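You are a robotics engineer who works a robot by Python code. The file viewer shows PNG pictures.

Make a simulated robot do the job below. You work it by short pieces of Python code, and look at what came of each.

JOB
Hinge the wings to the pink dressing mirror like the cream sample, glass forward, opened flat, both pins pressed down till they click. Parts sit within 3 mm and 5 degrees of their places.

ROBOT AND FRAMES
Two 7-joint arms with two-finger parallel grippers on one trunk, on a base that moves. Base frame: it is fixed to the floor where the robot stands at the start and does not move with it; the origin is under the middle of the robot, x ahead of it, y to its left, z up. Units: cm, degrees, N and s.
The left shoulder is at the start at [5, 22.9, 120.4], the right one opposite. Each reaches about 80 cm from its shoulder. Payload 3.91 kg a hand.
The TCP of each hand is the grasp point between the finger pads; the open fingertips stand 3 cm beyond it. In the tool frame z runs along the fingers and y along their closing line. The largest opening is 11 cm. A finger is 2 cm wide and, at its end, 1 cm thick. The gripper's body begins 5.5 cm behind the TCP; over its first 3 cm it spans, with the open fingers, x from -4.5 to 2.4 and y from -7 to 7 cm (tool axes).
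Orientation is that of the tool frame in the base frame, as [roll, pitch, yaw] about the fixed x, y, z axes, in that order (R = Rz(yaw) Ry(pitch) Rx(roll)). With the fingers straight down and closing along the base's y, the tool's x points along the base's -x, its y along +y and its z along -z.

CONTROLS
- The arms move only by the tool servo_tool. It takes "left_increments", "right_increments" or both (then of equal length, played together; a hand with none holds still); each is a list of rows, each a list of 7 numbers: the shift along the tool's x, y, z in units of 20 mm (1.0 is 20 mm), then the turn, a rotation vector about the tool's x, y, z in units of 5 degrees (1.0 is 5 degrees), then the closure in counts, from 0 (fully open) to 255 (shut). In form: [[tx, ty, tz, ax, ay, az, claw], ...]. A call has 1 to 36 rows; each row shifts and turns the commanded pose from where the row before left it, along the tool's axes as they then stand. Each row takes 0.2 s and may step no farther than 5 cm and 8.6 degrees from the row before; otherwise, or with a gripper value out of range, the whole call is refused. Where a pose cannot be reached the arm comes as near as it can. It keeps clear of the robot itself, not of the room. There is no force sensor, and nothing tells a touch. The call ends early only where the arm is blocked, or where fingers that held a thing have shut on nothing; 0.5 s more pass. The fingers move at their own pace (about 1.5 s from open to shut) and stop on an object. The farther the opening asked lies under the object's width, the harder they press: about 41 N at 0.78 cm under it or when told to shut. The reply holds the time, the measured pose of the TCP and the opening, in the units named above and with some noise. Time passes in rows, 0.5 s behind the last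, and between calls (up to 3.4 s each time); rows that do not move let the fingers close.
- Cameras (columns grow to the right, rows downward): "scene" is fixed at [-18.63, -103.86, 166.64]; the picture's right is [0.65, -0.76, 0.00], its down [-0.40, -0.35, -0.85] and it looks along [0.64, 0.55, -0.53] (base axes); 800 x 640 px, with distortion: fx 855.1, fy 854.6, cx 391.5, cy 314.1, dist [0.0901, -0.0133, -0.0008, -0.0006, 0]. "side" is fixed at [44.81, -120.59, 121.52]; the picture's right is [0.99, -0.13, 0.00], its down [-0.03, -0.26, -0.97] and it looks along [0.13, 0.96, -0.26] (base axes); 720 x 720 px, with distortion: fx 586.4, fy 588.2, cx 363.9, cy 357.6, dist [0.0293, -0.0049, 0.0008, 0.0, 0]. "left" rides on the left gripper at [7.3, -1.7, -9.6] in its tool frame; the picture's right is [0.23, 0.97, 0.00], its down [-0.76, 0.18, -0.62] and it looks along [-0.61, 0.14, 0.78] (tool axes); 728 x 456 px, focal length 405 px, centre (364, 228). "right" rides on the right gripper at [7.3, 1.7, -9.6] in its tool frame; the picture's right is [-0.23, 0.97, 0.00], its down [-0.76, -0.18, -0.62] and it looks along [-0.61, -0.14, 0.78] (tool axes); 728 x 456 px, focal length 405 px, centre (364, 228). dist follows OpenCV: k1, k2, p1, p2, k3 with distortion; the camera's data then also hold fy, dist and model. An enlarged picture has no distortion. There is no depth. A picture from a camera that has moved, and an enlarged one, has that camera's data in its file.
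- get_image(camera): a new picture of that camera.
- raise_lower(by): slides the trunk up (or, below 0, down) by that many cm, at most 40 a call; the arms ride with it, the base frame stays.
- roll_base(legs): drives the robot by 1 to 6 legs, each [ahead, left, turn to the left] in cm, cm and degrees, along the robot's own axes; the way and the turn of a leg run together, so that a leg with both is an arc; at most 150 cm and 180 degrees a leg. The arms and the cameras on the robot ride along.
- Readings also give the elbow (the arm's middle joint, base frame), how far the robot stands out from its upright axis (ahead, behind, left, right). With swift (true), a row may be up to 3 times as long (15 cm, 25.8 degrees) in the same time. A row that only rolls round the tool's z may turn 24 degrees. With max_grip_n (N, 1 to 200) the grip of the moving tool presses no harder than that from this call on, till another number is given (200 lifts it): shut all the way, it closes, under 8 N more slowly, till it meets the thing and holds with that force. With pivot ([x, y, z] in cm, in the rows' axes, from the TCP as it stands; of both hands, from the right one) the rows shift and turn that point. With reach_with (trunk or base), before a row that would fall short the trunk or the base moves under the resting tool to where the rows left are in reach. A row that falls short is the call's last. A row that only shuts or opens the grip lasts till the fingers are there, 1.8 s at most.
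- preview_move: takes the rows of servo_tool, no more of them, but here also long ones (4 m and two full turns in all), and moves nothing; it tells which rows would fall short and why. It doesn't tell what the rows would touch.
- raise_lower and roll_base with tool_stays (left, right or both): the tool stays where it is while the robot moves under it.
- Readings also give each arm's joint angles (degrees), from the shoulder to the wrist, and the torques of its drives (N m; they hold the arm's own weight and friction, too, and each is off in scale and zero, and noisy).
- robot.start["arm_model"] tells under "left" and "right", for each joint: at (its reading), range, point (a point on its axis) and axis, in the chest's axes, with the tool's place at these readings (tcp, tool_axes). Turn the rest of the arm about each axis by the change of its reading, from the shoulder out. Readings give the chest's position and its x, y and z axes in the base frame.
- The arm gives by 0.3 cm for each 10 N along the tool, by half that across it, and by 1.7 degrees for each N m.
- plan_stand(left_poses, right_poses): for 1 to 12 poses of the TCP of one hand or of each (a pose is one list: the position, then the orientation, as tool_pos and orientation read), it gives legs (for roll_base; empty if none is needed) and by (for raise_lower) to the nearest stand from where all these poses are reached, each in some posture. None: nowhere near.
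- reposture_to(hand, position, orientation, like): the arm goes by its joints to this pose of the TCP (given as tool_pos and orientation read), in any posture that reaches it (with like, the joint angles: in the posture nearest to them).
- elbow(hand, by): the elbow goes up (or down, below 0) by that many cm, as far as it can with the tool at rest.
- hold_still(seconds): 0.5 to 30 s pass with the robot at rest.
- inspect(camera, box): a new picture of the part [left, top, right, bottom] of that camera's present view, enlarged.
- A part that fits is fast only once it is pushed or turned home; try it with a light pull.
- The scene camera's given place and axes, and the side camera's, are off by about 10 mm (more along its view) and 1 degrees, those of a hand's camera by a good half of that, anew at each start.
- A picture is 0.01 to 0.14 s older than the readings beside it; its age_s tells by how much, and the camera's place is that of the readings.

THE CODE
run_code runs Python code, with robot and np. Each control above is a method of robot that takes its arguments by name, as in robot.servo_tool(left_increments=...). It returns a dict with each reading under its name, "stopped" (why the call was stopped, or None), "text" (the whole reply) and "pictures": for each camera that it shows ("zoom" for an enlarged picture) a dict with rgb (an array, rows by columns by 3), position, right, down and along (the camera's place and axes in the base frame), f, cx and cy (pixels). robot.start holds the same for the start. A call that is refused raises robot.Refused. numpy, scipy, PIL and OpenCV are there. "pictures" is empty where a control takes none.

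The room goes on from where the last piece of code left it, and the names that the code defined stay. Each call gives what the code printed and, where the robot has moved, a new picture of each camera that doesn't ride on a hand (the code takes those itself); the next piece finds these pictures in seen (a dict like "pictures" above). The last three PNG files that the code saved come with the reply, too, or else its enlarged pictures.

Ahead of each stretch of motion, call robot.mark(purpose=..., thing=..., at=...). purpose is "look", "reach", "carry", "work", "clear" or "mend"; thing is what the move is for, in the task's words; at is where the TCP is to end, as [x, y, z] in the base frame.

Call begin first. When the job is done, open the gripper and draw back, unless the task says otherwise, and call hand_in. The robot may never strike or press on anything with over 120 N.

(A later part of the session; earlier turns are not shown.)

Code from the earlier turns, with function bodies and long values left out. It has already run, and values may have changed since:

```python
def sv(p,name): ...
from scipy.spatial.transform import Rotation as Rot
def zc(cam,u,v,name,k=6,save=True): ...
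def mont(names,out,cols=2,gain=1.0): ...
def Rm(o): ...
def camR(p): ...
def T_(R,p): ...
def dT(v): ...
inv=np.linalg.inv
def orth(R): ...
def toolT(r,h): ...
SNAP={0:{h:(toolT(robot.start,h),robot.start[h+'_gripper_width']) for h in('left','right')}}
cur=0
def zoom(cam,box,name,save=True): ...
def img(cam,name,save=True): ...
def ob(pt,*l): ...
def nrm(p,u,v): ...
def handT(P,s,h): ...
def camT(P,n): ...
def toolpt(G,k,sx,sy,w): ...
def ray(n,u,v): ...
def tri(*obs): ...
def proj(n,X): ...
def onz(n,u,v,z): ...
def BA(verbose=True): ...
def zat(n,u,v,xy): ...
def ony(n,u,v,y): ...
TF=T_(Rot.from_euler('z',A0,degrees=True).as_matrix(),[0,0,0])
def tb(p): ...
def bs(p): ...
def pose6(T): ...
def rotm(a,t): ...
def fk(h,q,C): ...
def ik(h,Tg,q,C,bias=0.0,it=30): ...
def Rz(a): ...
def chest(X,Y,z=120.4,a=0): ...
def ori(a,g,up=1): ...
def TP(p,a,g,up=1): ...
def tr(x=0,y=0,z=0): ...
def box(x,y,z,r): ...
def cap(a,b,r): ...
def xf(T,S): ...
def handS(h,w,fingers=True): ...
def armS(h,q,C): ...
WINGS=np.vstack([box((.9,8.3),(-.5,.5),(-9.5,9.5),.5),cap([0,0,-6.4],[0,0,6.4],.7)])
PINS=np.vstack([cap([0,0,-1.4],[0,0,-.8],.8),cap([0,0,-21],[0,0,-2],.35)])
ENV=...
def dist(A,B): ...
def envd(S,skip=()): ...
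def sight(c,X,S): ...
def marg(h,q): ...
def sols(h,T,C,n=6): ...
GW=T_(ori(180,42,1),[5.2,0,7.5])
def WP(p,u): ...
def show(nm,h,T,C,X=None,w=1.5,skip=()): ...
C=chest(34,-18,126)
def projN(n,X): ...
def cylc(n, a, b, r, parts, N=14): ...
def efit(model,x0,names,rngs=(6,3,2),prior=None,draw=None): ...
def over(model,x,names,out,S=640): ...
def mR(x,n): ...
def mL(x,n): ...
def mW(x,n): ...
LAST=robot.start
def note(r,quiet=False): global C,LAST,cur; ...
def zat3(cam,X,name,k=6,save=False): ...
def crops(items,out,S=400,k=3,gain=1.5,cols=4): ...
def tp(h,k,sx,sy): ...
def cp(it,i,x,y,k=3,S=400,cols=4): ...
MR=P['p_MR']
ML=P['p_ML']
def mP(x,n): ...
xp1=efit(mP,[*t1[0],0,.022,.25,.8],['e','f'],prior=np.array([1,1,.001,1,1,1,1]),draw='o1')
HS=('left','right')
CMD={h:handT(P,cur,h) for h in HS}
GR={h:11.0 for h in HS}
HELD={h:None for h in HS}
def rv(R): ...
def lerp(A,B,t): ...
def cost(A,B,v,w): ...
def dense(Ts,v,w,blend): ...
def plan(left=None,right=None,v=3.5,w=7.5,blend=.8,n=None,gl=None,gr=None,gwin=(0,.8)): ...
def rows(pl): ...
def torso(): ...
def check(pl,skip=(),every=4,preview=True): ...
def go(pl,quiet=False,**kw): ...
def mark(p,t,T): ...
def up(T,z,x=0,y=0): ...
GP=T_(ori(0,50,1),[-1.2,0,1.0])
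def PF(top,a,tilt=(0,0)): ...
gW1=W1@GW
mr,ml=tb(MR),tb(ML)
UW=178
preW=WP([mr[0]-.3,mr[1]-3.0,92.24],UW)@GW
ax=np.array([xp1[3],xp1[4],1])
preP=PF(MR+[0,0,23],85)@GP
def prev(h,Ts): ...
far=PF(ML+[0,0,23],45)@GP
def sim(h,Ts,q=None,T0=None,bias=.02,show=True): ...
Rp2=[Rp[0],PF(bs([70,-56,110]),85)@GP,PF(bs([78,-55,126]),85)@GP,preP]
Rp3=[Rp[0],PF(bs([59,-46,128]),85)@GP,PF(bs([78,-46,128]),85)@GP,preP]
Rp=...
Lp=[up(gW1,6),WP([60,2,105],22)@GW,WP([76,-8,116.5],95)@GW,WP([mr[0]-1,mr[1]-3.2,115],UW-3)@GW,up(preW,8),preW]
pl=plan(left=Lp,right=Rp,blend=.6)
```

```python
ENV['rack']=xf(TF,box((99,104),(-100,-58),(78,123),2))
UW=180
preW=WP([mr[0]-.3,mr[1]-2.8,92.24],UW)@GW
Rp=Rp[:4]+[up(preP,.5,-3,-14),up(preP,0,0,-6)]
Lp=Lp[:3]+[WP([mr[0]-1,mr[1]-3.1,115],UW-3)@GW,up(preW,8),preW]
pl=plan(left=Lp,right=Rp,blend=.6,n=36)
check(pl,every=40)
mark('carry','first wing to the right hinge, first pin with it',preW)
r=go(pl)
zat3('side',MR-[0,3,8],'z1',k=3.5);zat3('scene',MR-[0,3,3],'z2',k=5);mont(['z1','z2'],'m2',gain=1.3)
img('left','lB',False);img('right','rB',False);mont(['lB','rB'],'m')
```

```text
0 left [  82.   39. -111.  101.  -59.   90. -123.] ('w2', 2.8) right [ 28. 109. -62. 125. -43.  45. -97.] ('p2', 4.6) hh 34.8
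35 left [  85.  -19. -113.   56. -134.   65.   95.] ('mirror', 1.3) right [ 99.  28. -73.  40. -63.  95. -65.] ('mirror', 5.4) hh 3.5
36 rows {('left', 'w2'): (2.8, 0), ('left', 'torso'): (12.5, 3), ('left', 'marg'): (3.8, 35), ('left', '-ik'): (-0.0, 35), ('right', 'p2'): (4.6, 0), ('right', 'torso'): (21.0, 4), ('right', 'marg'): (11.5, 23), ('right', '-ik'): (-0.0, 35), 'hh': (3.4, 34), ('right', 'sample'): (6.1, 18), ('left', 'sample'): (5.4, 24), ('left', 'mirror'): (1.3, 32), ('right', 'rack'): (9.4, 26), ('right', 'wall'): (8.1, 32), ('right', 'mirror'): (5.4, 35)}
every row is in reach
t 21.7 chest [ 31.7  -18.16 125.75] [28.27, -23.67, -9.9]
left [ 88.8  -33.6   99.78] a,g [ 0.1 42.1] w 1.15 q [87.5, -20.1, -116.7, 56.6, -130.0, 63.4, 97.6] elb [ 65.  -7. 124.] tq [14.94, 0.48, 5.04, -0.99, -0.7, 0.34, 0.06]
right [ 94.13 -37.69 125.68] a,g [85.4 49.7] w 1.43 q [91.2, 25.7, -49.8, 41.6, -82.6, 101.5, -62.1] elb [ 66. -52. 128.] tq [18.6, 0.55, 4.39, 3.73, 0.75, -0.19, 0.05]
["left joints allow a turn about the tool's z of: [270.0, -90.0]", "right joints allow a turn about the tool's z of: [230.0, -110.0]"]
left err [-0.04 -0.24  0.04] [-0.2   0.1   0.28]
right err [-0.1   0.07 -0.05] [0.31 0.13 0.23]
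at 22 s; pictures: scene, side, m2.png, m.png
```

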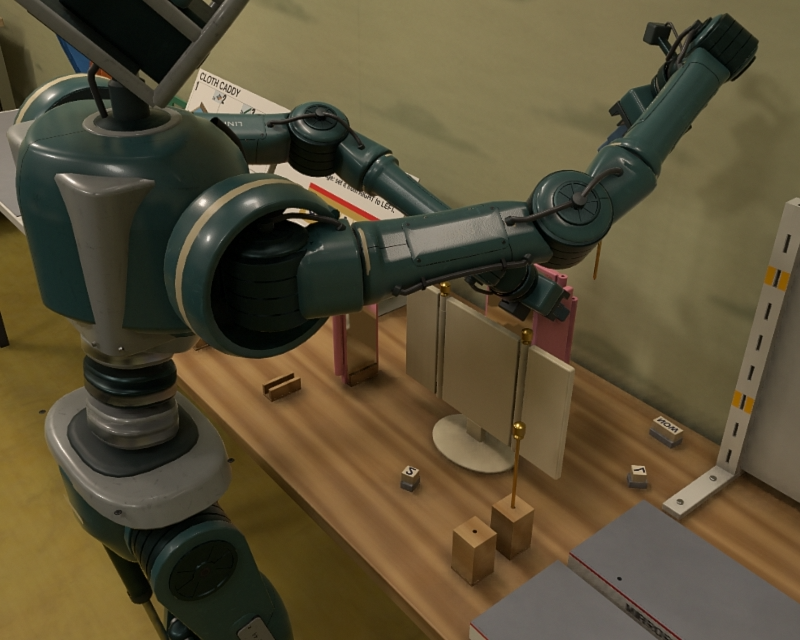

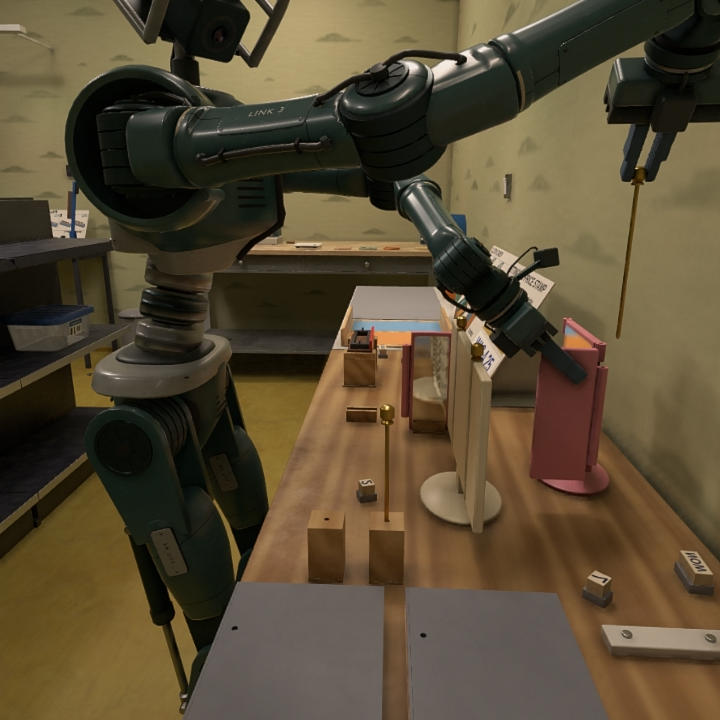

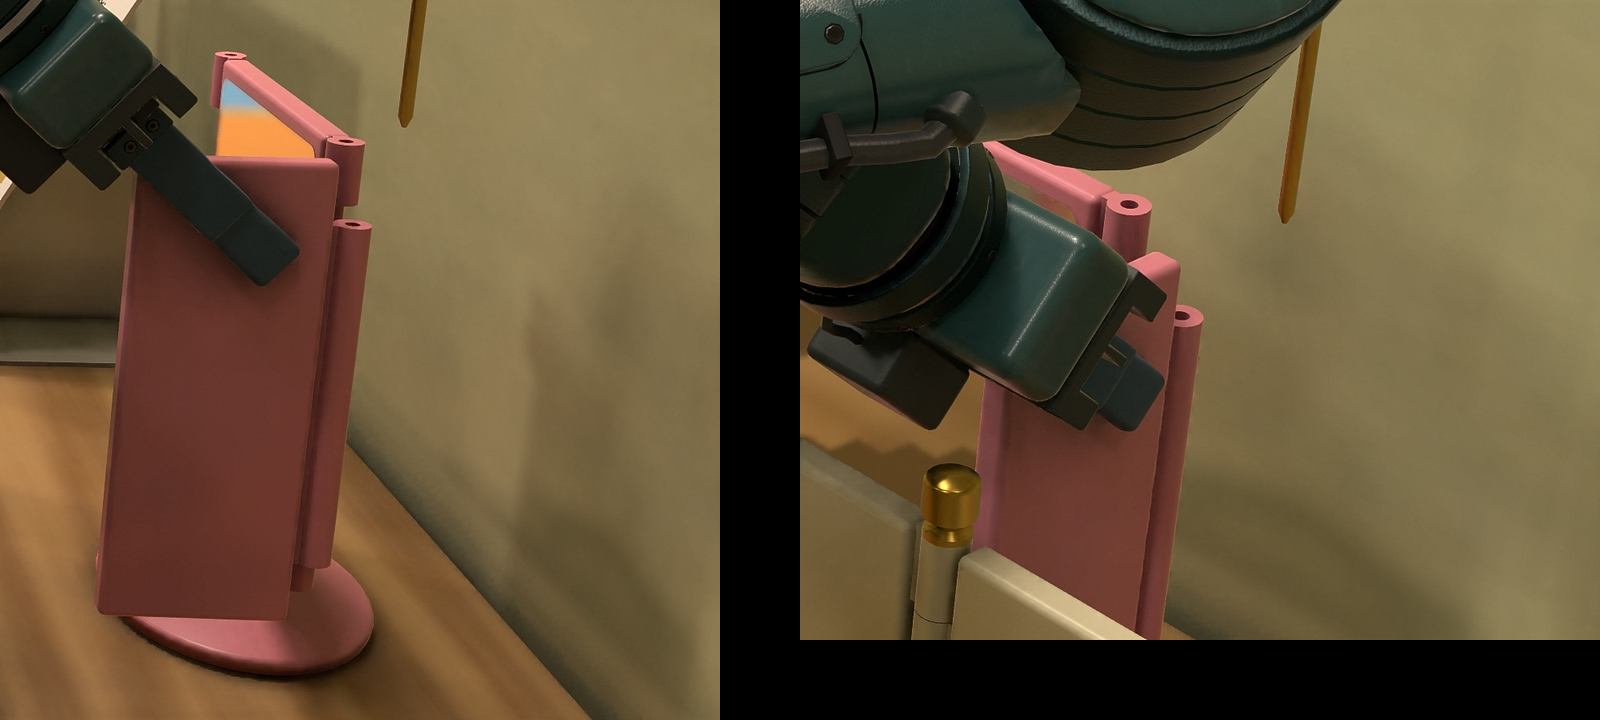

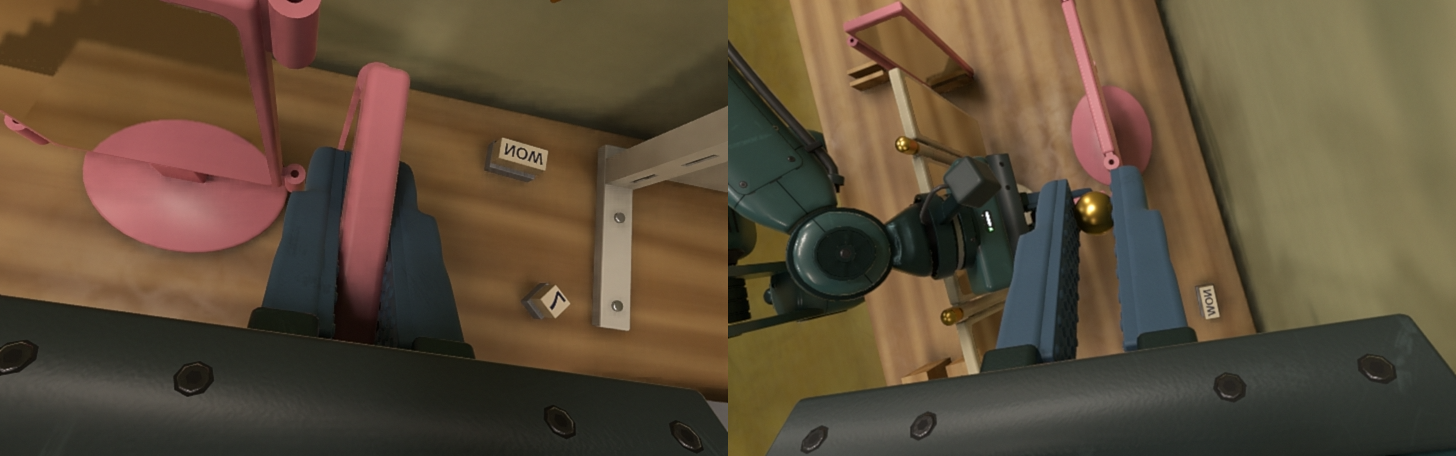

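```python
xR=efit(mR,[MR[0],MR[1],99.27,101.73,.7,82.72,85.18],['cM','sM','sM2'])
xL=efit(mL,[ML[0],ML[1],101.73],['cM','sM'],rngs=(3,2))
BL=13.98
def axv(x):
    a=np.array([x[3],x[4],1.]);return a/np.linalg.norm(a)
PARTS={}
def mB(x,n):return cylc(n,x[:3]-axv(x)*BL,x[:3],.698,PARTS[n])
def predB():
    W=SNAP[cur]['left'][0]@HELD['left'][0];a=W[:3,2]*np.sign(W[2,2]);return np.r_[W[:3,3]+a*BL/2,a[:2]/a[2]]
def rep(nm,x,L,ref):
    print(nm,'top',(TF[:3,:3].T@(x[:3]-[ref[0],ref[1],0])).round(3),'bottom',(TF[:3,:3].T@(x[:3]-axv(x)*L-[ref[0],ref[1],0])).round(3))
x0=predB();rep('pred',x0,BL,xR)
zat3('side',x0[:3]-[0,0,6],'bs');zat3('scene',x0[:3]-[0,0,5],'bc')
PARTS.update(bs=['R','tn','bn'],bc=[('R',.05,.75),'tn'])
xB=efit(mB,x0,['bs','bc'],rngs=(7,4,2),draw='o1');rep('barrel',xB,BL,xR)
PL=20.7
def predP():
    W=SNAP[cur]['right'][0]@HELD['right'][0];a=W[:3,2];return np.r_[W[:3,3],a[:2]/a[2]]
y0=predP();rep('pred pin',y0,PL,xR)
zat3('side',y0[:3]-[0,0,15],'ps');zat3('scene',y0[:3]-[0,0,19],'pc');zat3('side',y0[:3]-[0,0,5],'ph')
crops([('ps',proj('ps',y0[:3]-axv(y0)*PL)),('pc',proj('pc',y0[:3]-axv(y0)*PL)),('ph',proj('ph',y0[:3]))],'m')
```

```text
n 131 med 0.25 x [ 87.186 -47.218  99.27  101.74    0.7    82.713  85.182]
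n 46 med 0.12 x [ 90.25  -30.842 101.734]
pred top [-0.332 -3.038 99.261] bottom [-0.356 -3.087 85.281]
n 49 med 0.23 x [ 86.309 -49.908  99.149   0.008   0.008]
barrel top [-0.372 -2.805 99.149] bottom [-0.464 -2.929 85.17 ]
pred pin top [ -0.099  -5.946 124.686] bottom [ -0.145  -5.834 103.987]
at 22 s; pictures: o1.png, m.png
```

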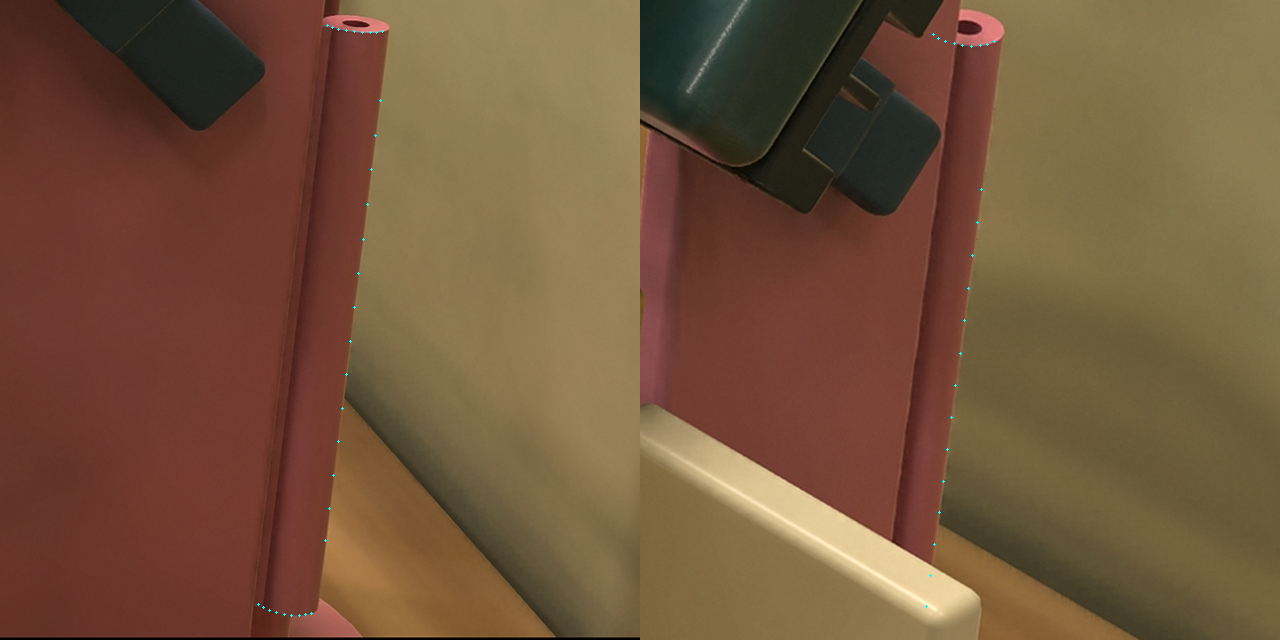

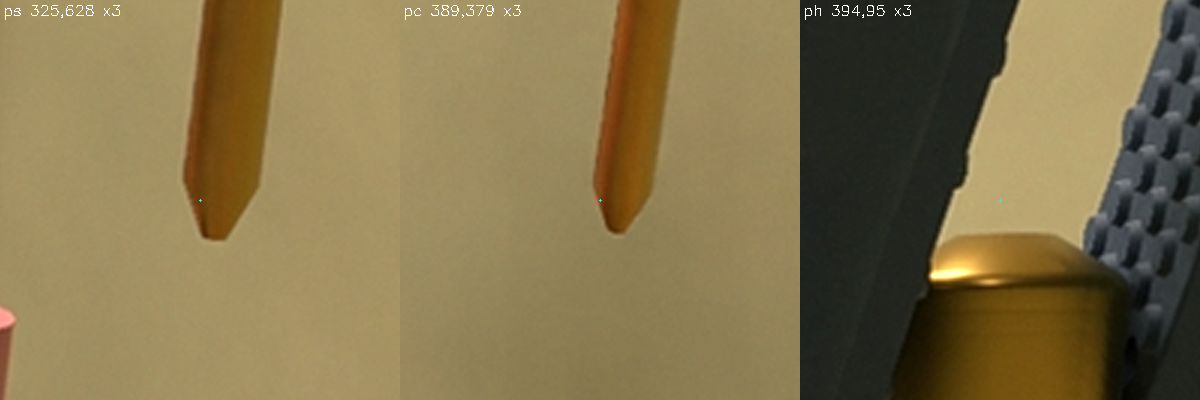

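```python
tip=tri(('ps',325+14/3,628+39/3),('pc',389+16/3,379+32/3));print(tip,zat('ph',394+4,95+11,tip[0]))
def mPn(x,n):
    # x[:3] the tip
    a=axv(x);lo,hi=PARTS[n];c=cylc(n,x[:3]+a*lo,x[:3]+a*hi,.245,[('L',0,1),('R',0,1)],N=20)
    if lo<1:
        A=cylc(n,x[:3],x[:3]+a*.36,.08,[('L',0,1),('R',0,1)],N=2);B=cylc(n,x[:3],x[:3]+a*.36,.245,[('L',0,1),('R',0,1)],N=2)
        for p,q in zip(A,B):c.append(p[0]+(q[1]-p[0])*np.linspace(.25,.75,4)[:,None])
    return c
PARTS.update(ps=(.6,11),pc=(.6,4.5),ph=(9,18))
xP=efit(mPn,np.r_[tip[0],y0[3:5]],['ps','pc','ph'],rngs=(6,3,2),draw='o1')
def repP(x,ref):print('pin tip',(TF[:3,:3].T@(x[:3]-[ref[0],ref[1],0])).round(3),'head',(TF[:3,:3].T@(x[:3]+axv(x)*PL-[ref[0],ref[1],0])).round(3))
repP(xP,xR)
def align(a):
    v=np.cross(a,[0,0,1]);return Rot.from_rotvec(v).as_matrix()
def corr(h,x,target,k=1.0):
    R=Rot.from_rotvec(k*np.cross(axv(x),[0,0,1])).as_matrix();return T_(R,np.array(target)-R@x[:3])@CMD[h]
def rel(ref,dx,dy,z):return np.array([ref[0],ref[1],0])+TF[:3,:3]@[dx,dy,z]
```

```text
(array([ 86.02 , -53.106, 103.744]), [0.006, 0.006]) [ 86.07 -53.14 124.47]
n 136 med 0.24 x [ 86.025 -53.096 103.779   0.003   0.002]
pin tip [ -0.07   -5.991 103.779] head [ -0.025  -5.946 124.478]
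at 22 s; pictures: o1.png
```

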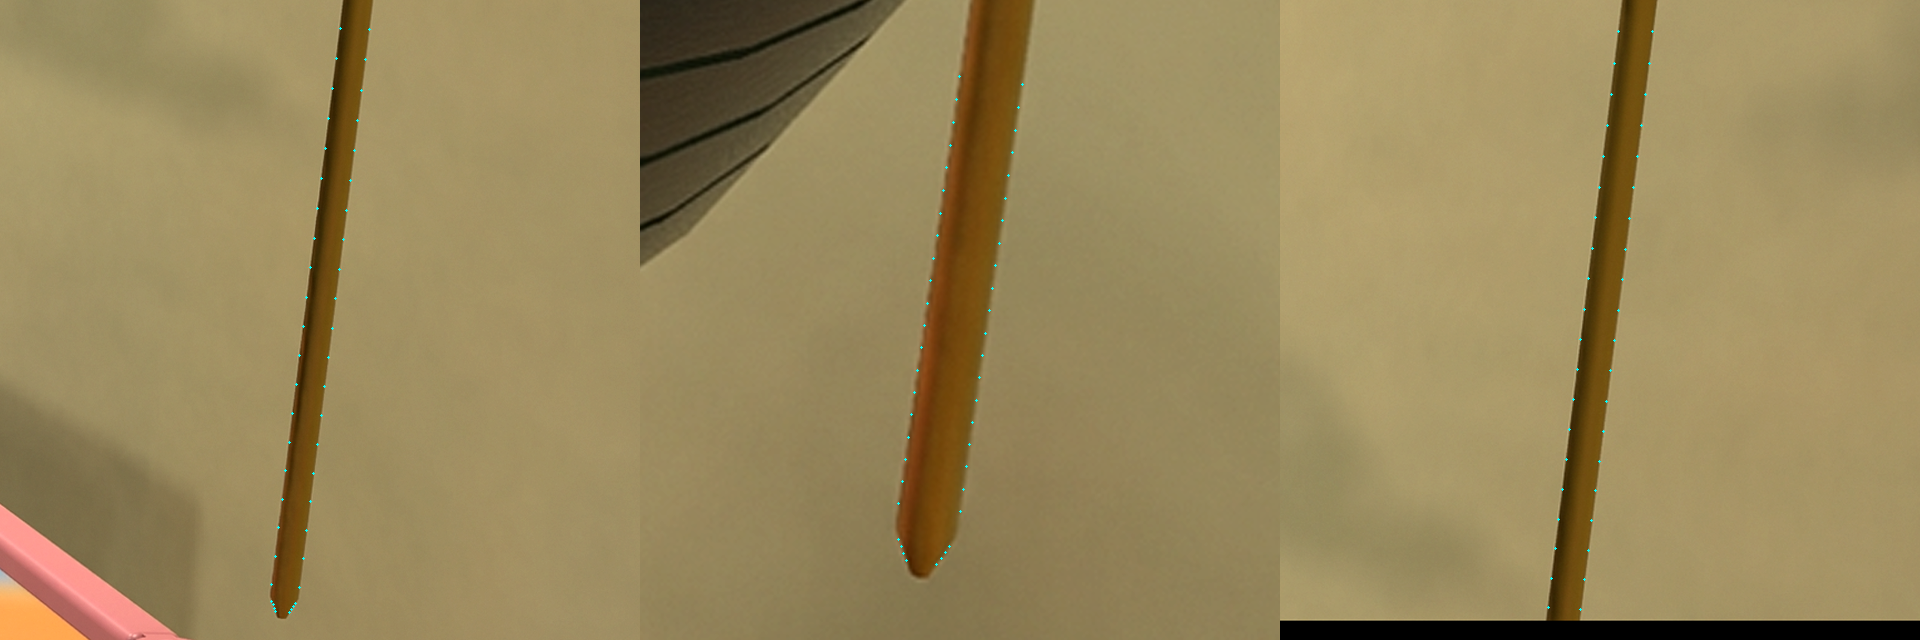

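```python
ZB=(xR[2]+xR[6])/2+BL/2
tL=corr('left',xB,rel(xR,-.05,-1.65,ZB),k=.8);tR=corr('right',xP,rel(xR,0,0,102.25))
mark('carry','first wing between the knuckles',tL)
go(plan(left=[tL],right=[up(tR,.6,0,-1),tR],v=1.8))
def measB(x0,ref,pc=[('R',.15,.8),'tn'],ps=['R','tn','bn']):
    zat3('side',x0[:3]-[0,0,6.3],'bs');zat3('scene',x0[:3]-[0,0,3],'bc');PARTS.update(bs=ps,bc=pc)
    x=efit(mB,x0,['bs','bc'],rngs=(6,3,2),draw='o1');rep('barrel',x,BL,ref);return x
xB=measB(np.r_[rel(xR,-.05,-1.65,ZB),0,0],xR);print(ZB)
zat3('side',MR+[0,0,3],'ps');zat3('scene',MR,'pc');mont(['ps','pc'],'m',gain=1.3)
```

```text
t 23.4 chest [ 31.69 -18.16 125.75] [28.27, -23.67, -9.9]
left [ 89.02 -32.12  99.8 ] a,g [ 0.3 41.7] w 1.15 q [88.2, -18.2, -117.0, 59.0, -130.6, 63.5, 98.2] elb [ 66.  -6. 124.] tq [14.48, -0.26, 5.02, -1.04, -0.85, 0.25, 0.14]
right [ 94.09 -31.8  124.14] a,g [85.4 49.7] w 1.43 q [88.6, 22.2, -50.7, 47.2, -83.0, 96.4, -56.0] elb [ 67. -51. 126.] tq [18.49, 0.29, 4.63, 3.11, 0.61, -0.27, -0.02]
["left joints allow a turn about the tool's z of: [270.0, -90.0]", "right joints allow a turn about the tool's z of: [230.0, -110.0]"]
left err [-0.14  0.09  0.02] [-0.14  0.    0.1 ]
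right err [-0.17  0.02 -0.06] [0.19 0.25 0.23]
n 51 med 0.24 x [ 86.793 -48.819  99.204   0.004   0.003]
barrel top [-0.094 -1.646 99.204] bottom [-0.142 -1.697 85.224]
99.21578467198388
at 23 s; pictures: scene, side, o1.png, m.png
```

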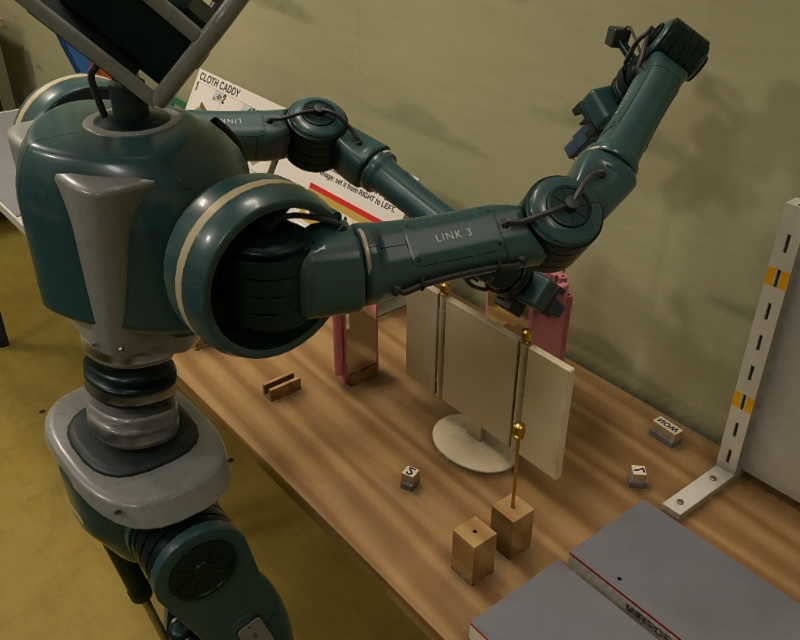

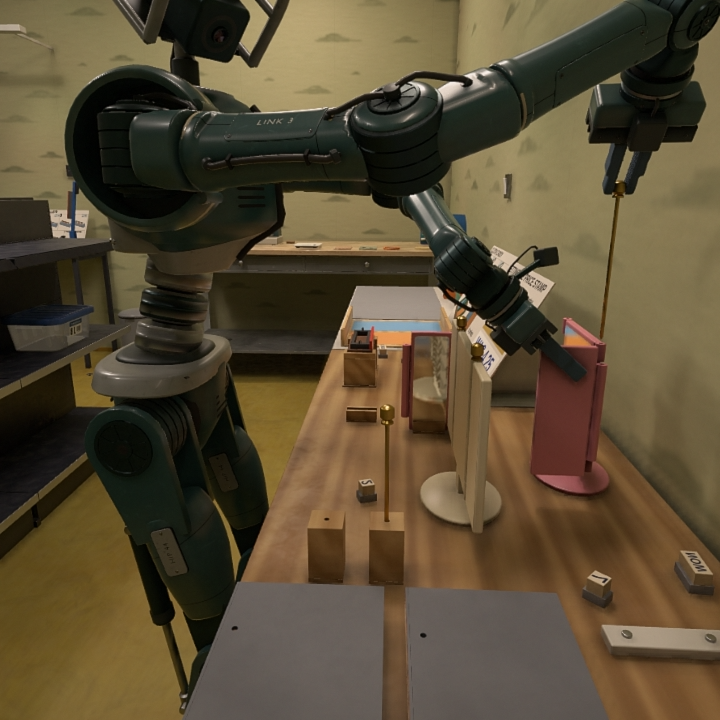

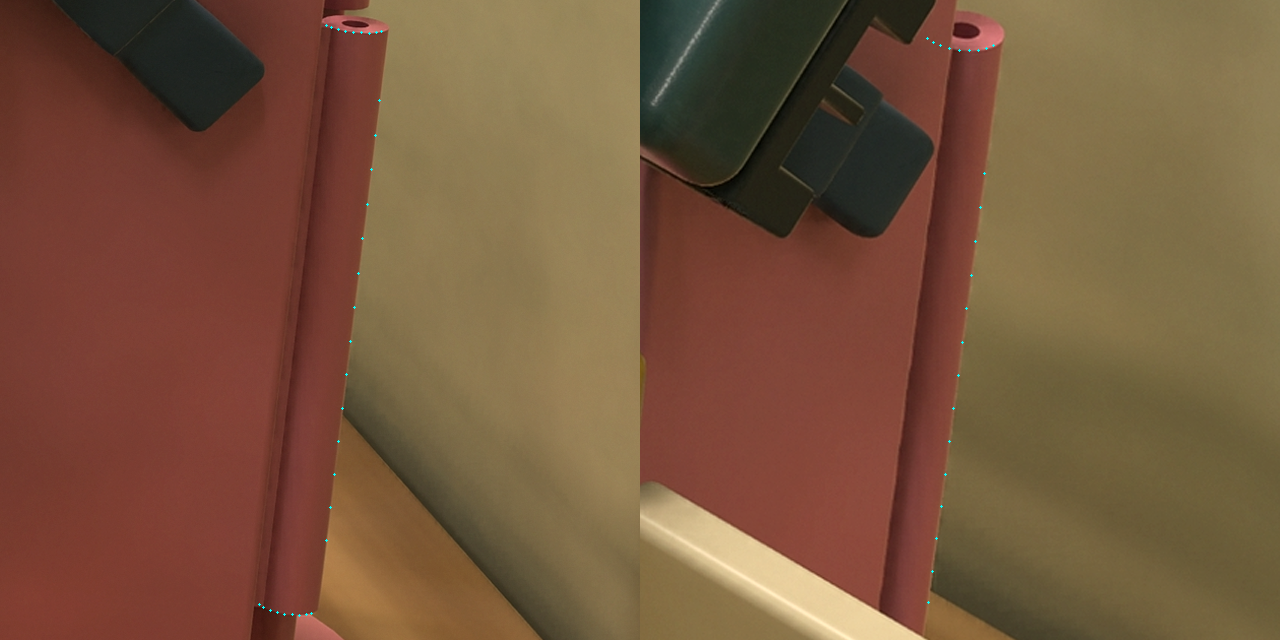

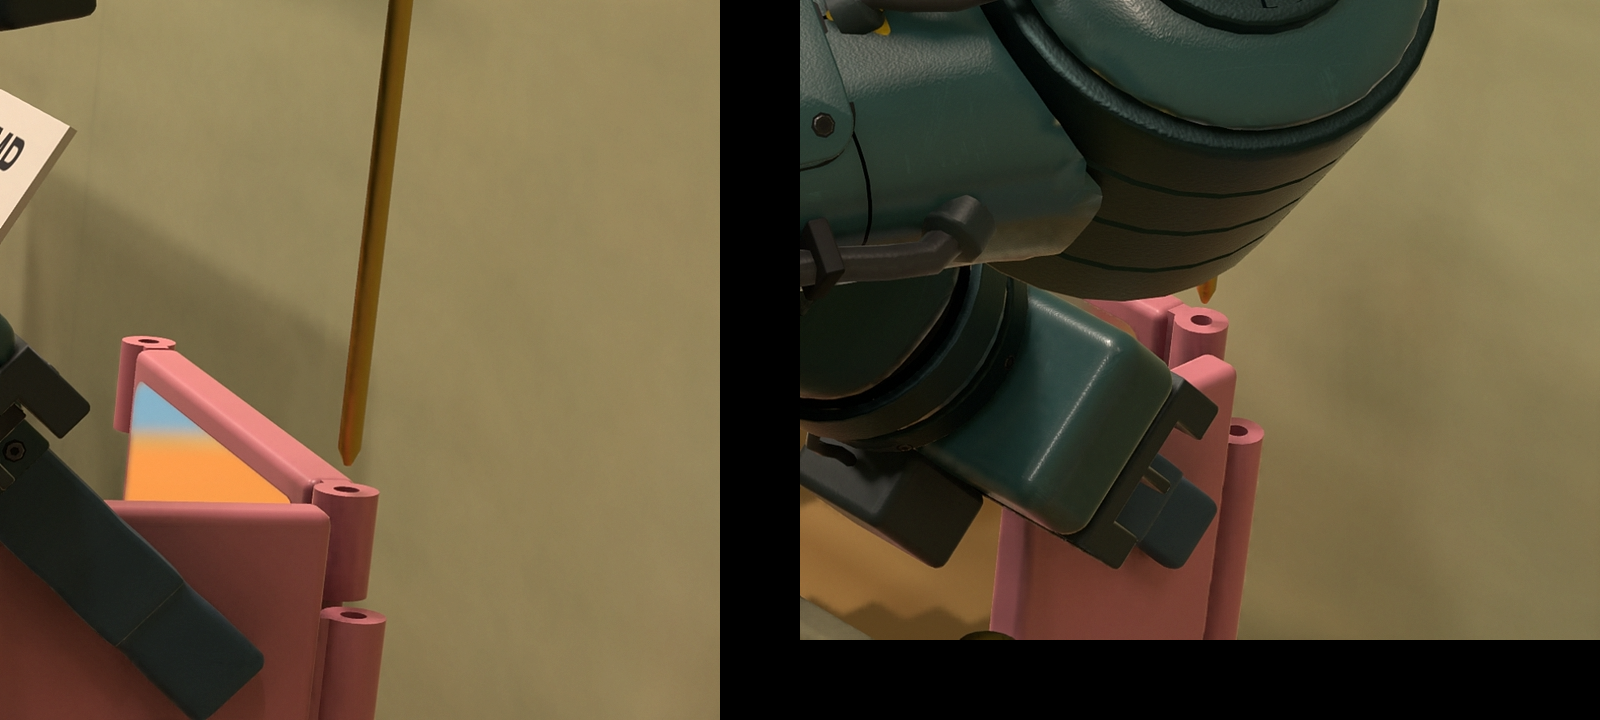

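```python
tip=tri(('ps',346,465),('pc',406,303));hole=tri(('ps',346,490),('pc',401,320));print(tip,hole,TF[:3,:3].T@(tip[0]-hole[0]))
PARTS.update(ps=(.6,9),pc=(.4,.7))
xP=efit(mPn,np.r_[tip[0],0,0],['ps','pc'],rngs=(4,3,2),prior=np.array([1,1,1,.002,.002]));repP(xP,xR)
tL=corr('left',xB,rel(xR,0,0,ZB),k=1);tR=corr('right',xP,rel(xR,0,0,102.05),k=.7)
go(plan(left=[tL],right=[tR],v=.45))
xB=measB(np.r_[rel(xR,0,0,ZB),0,0],xR,pc=[('R',.25,.95)],ps=[('R',.05,.95),'tn','bn'])
zat3('side',MR+[0,0,3],'ps');zat3('scene',MR,'pc')
crops([('ps',proj('ps',MR-[0,0,1])),('pc',proj('pc',MR-[0,0,1])),('bs',proj('bs',MR-[0,0,16]))],'m',S=560,gain=1.4)
```

```text
(array([ 87.055, -47.382, 102.343]), [0.014, 0.014]) (array([ 87.223, -47.208, 101.708]), [0.013, 0.013]) [-0.13347784 -0.20170192  0.635     ]
n 85 med 0.03 x [ 87.121 -47.292 102.353   0.     -0.   ]
pin tip [ -0.05   -0.085 102.353] head [ -0.042  -0.088 123.053]
t 25.0 chest [ 31.7  -18.14 125.75] [28.27, -23.67, -9.9]
left [ 89.23 -30.56  99.77] a,g [ 0.7 41.4] w 1.15 q [89.1, -15.2, -117.5, 63.2, -131.8, 63.9, 99.7] elb [ 66.  -5. 124.] tq [15.02, 0.5, 5.56, -1.08, -0.8, 0.22, 0.13]
right [ 94.27 -31.68 123.95] a,g [85.4 49.7] w 1.43 q [88.4, 22.0, -50.8, 46.8, -83.1, 96.1, -56.4] elb [ 67. -51. 126.] tq [19.01, 0.52, 4.73, 3.59, 0.62, -0.23, 0.07]
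["left joints allow a turn about the tool's z of: [280.0, -90.0]", "right joints allow a turn about the tool's z of: [230.0, -110.0]"]
left err [-0.02  0.01 -0.  ] [-0.02 -0.11  0.17]
right err [-0.03  0.05  0.05] [0.19 0.27 0.23]
n 45 med 0.32 x [ 87.199 -47.169  99.178   0.002   0.004]
barrel top [ 0.004  0.05  99.178] bottom [-0.01  -0.004 85.198]
at 25 s; pictures: scene, side, o1.png, m.png
```

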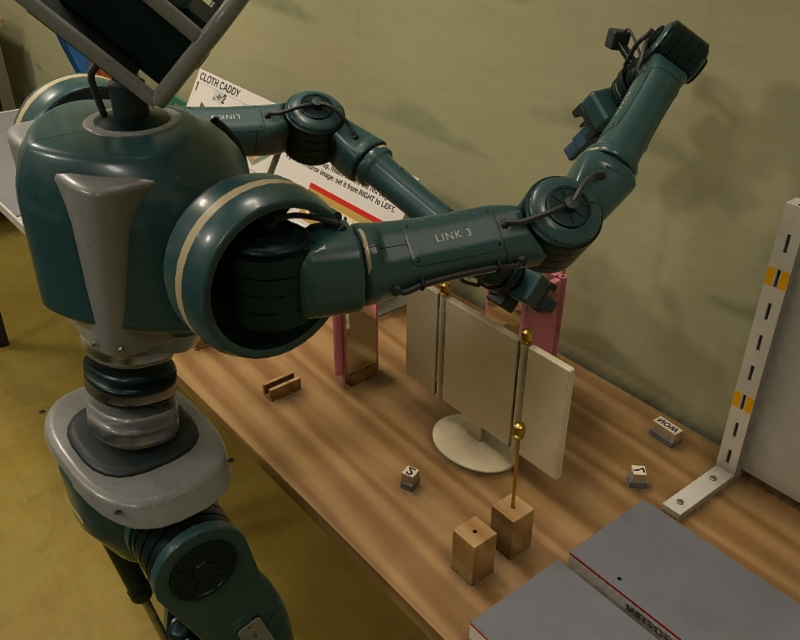

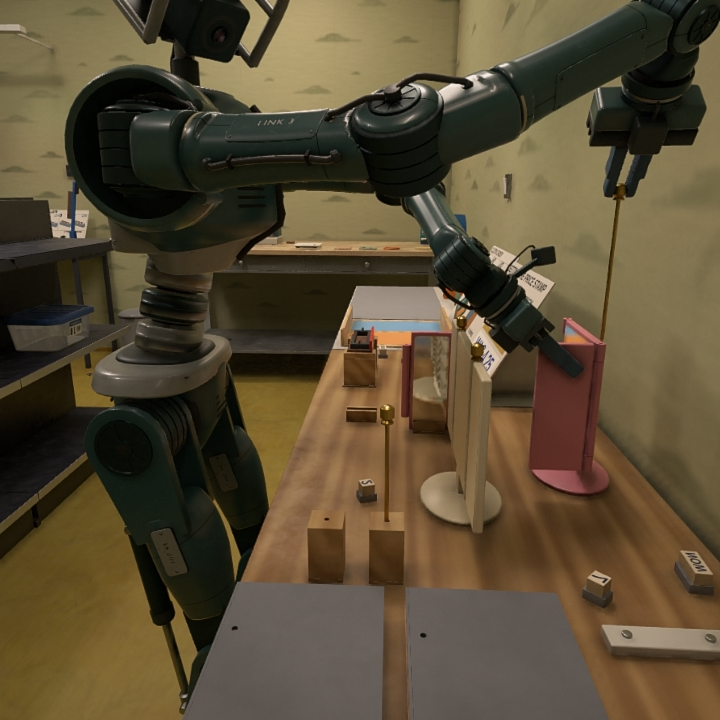

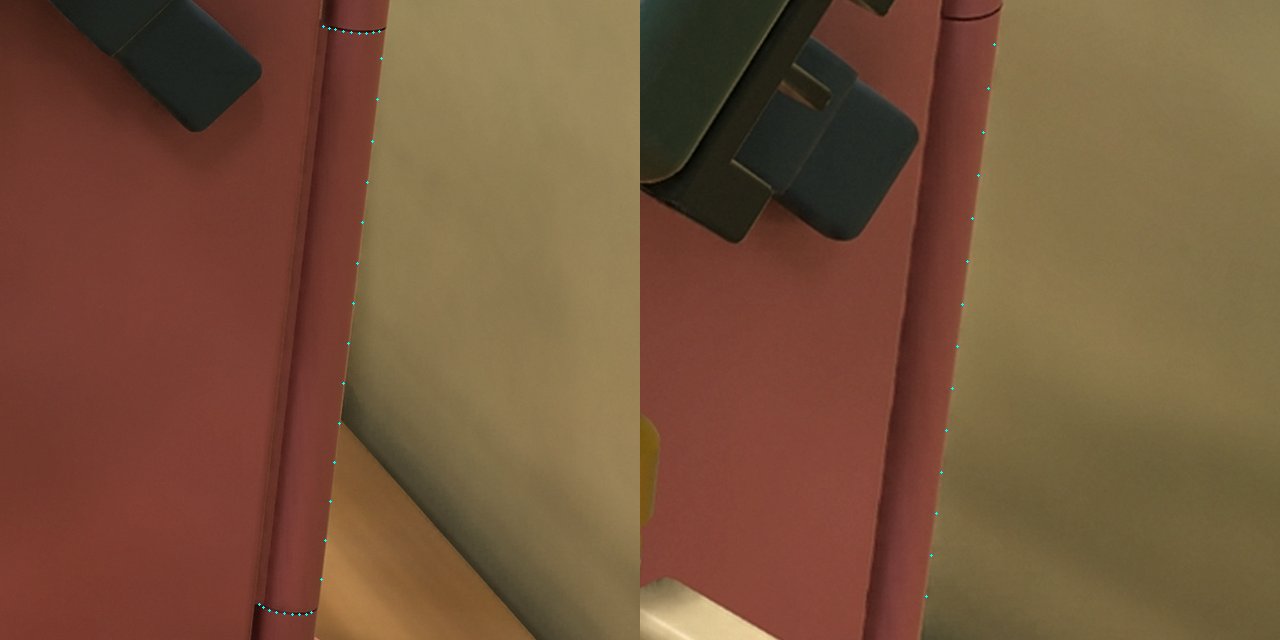

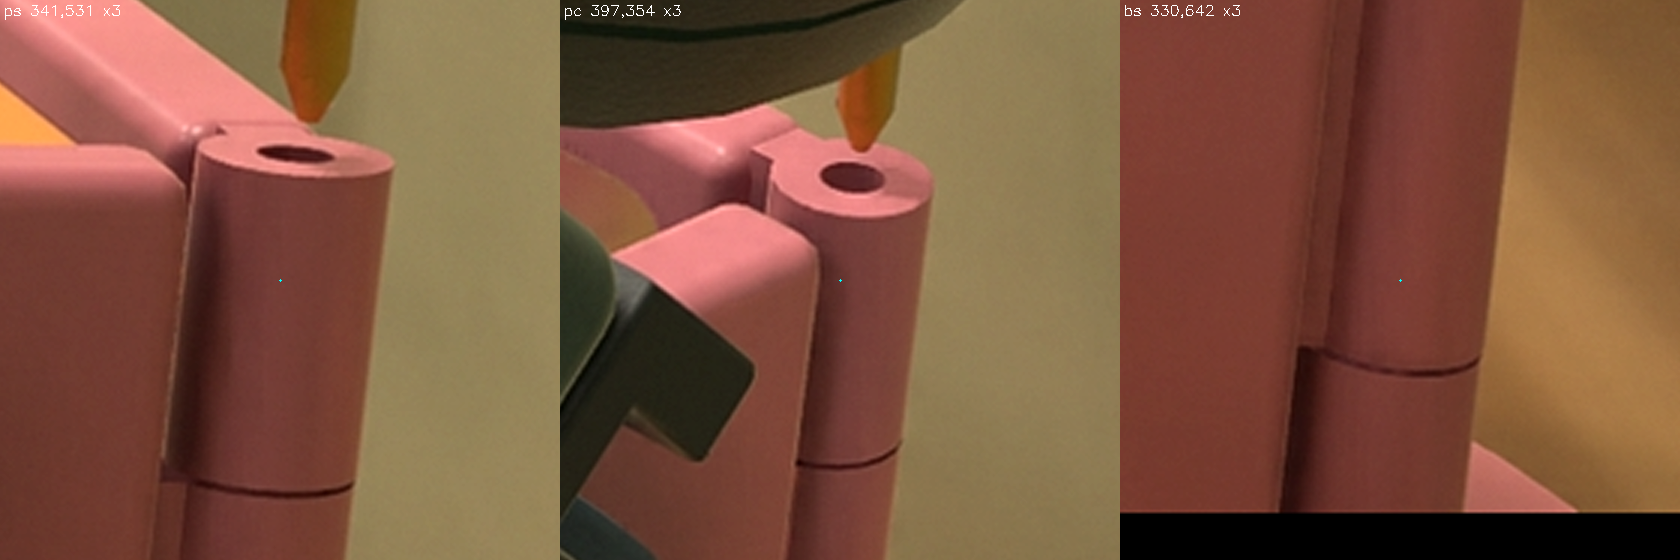

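```python
tip=tri(('ps',341+30/3,531+(121-280)/3),('pc',397+22/3,354+(151-280)/3))
PARTS.update(ps=(.6,9),pc=(.42,.8))
xP=efit(mPn,np.r_[tip[0],0,0],['ps','pc'],rngs=(4,3,2),prior=np.array([1,1,1,.002,.002]));repP(xP,xR)
d=TF[:3,:3].T@(xP[:3]-[xR[0],xR[1],0])
base=up(CMD['right'],0,-d[0]*.8,-d[1]*.8);ztip=xP[2]
homeR=up(base,(xR[3]-18.5)-ztip)
print('hh at home',dist(xf(homeR,handS('right',1.4)),xf(CMD['left'],handS('left',1.2))),prev('right',[homeR]))
mark('work','first pin into the right hinge',homeR)
go({'right':[(up(base,-z),0.) for z in(.1,.35,.7,1.2,1.8,2.3,2.7,3.1,3.6,4.3)]})
def pinview(ref,tag=''):
    y=predP();zat3('side',y[:3]-[0,0,3],'ph');zat3('side',np.r_[ref[:2],100],'ps');zat3('side',np.r_[ref[:2],85],'pl');img('right','rB',False)
    crops([('ph',proj('ph',y[:3]-[0,0,1.5])),('ps',proj('ps',np.r_[ref[:2],100.73])),('pl',proj('pl',np.r_[ref[:2],84.5])),('rB',(367,213))],'m',S=480,k=2.5,gain=1.4)
pinview(xR)
```

```text
n 94 med 0.03 x [ 87.277 -47.224 102.02    0.001  -0.   ]
pin tip [  0.091   0.01  102.02 ] head [  0.105   0.006 122.72 ]
hh at home 3.3342899974966578 every row is in reach
t 27.4 chest [ 31.7  -18.15 125.75] [28.27, -23.67, -9.9]
left [ 89.25 -30.57  99.82] a,g [ 1.  41.6] w 1.15 q [89.2, -15.2, -117.4, 63.2, -131.7, 63.9, 99.6] elb [ 66.  -5. 124.] tq [15.15, 0.35, 5.7, -1.2, -0.86, 0.33, 0.04]
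right [ 94.28 -31.69 119.68] a,g [85.4 49.7] w 1.43 q [83.1, 23.8, -51.3, 51.0, -83.5, 92.6, -57.1] elb [ 66. -52. 124.] tq [18.44, 0.69, 4.89, 3.17, 0.6, -0.26, 0.0]
["right joints allow a turn about the tool's z of: [230.0, -110.0]"]
left err [-0.    0.    0.05] [0.11 0.09 0.32]
right err [0.05 0.05 0.08] [0.19 0.27 0.23]
at 27 s; pictures: scene, side, m.png
```

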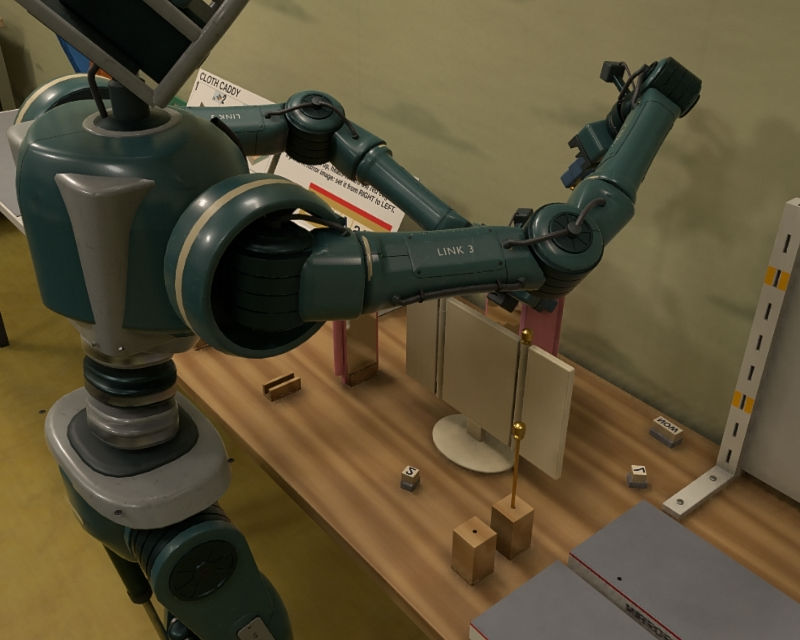

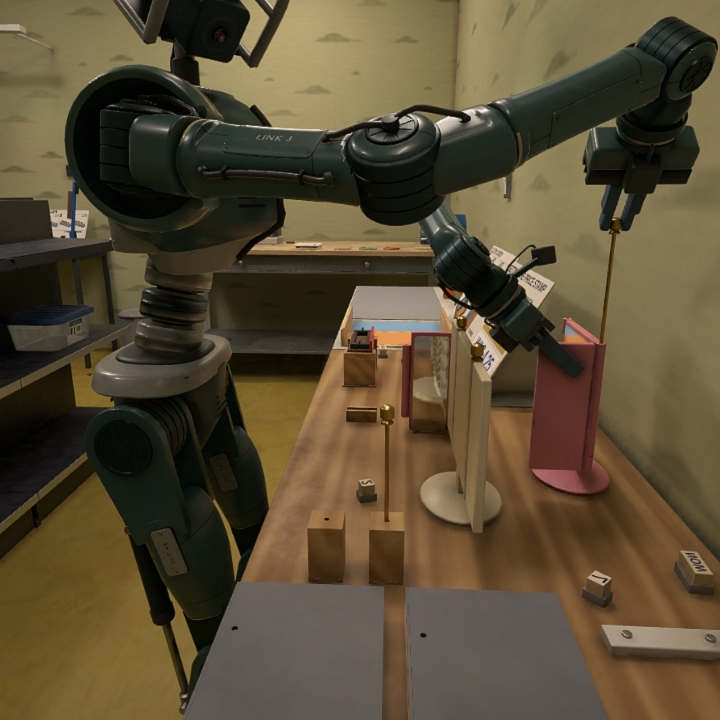

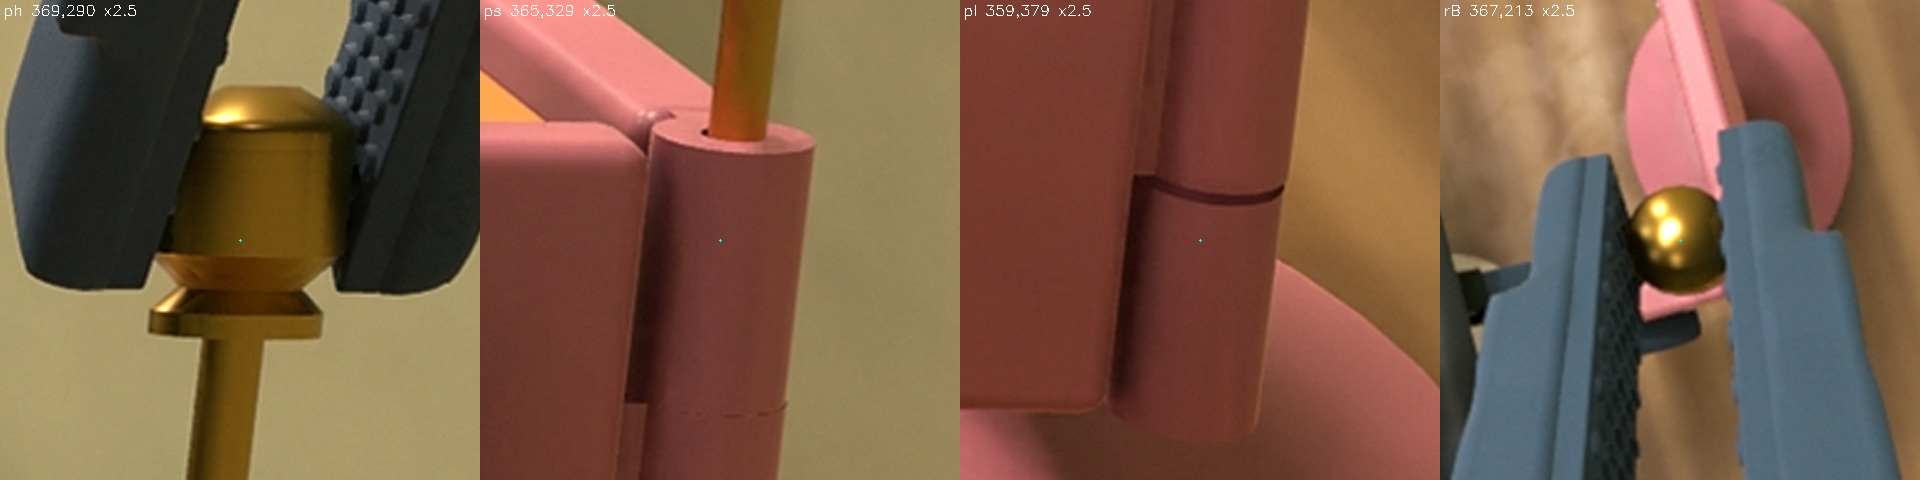

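```python
base=up(base,0,-.04,-.02);H=ztip-(xR[3]-18.5);print(H)
go({'right':[(up(base,-z),0.) for z in(5.1,6.6,8.4,10.2,12,13.7,15.1,16.0,16.6,17.0,17.4,17.8)]})
pinview(xR)
```

```text
18.78076098598025
t 30.3 chest [ 31.65 -18.15 125.75] [28.27, -23.67, -9.9]
left [ 89.27 -30.6   99.9 ] a,g [ 0.7 41.7] w 1.15 q [89.1, -15.1, -117.3, 63.2, -131.7, 63.7, 99.6] elb [ 66.  -5. 124.] tq [15.76, 0.74, 5.18, -0.76, -1.05, 0.54, 0.05]
right [ 94.12 -31.72 106.65] a,g [84.4 49.3] w 1.43 q [69.5, 25.7, -53.1, 53.8, -85.1, 81.6, -64.6] elb [ 65. -52. 117.] tq [13.26, 1.46, 3.08, 2.82, -0.22, 0.21, 0.02]
["right joints allow a turn about the tool's z of: [230.0, -100.0]"]
left err [ 0.02 -0.04  0.13] [-0.15  0.2   0.32]
right err [-0.08  0.03  0.55] [ 0.54 -0.3  -0.12]
at 30 s; pictures: scene, side, m.png
```

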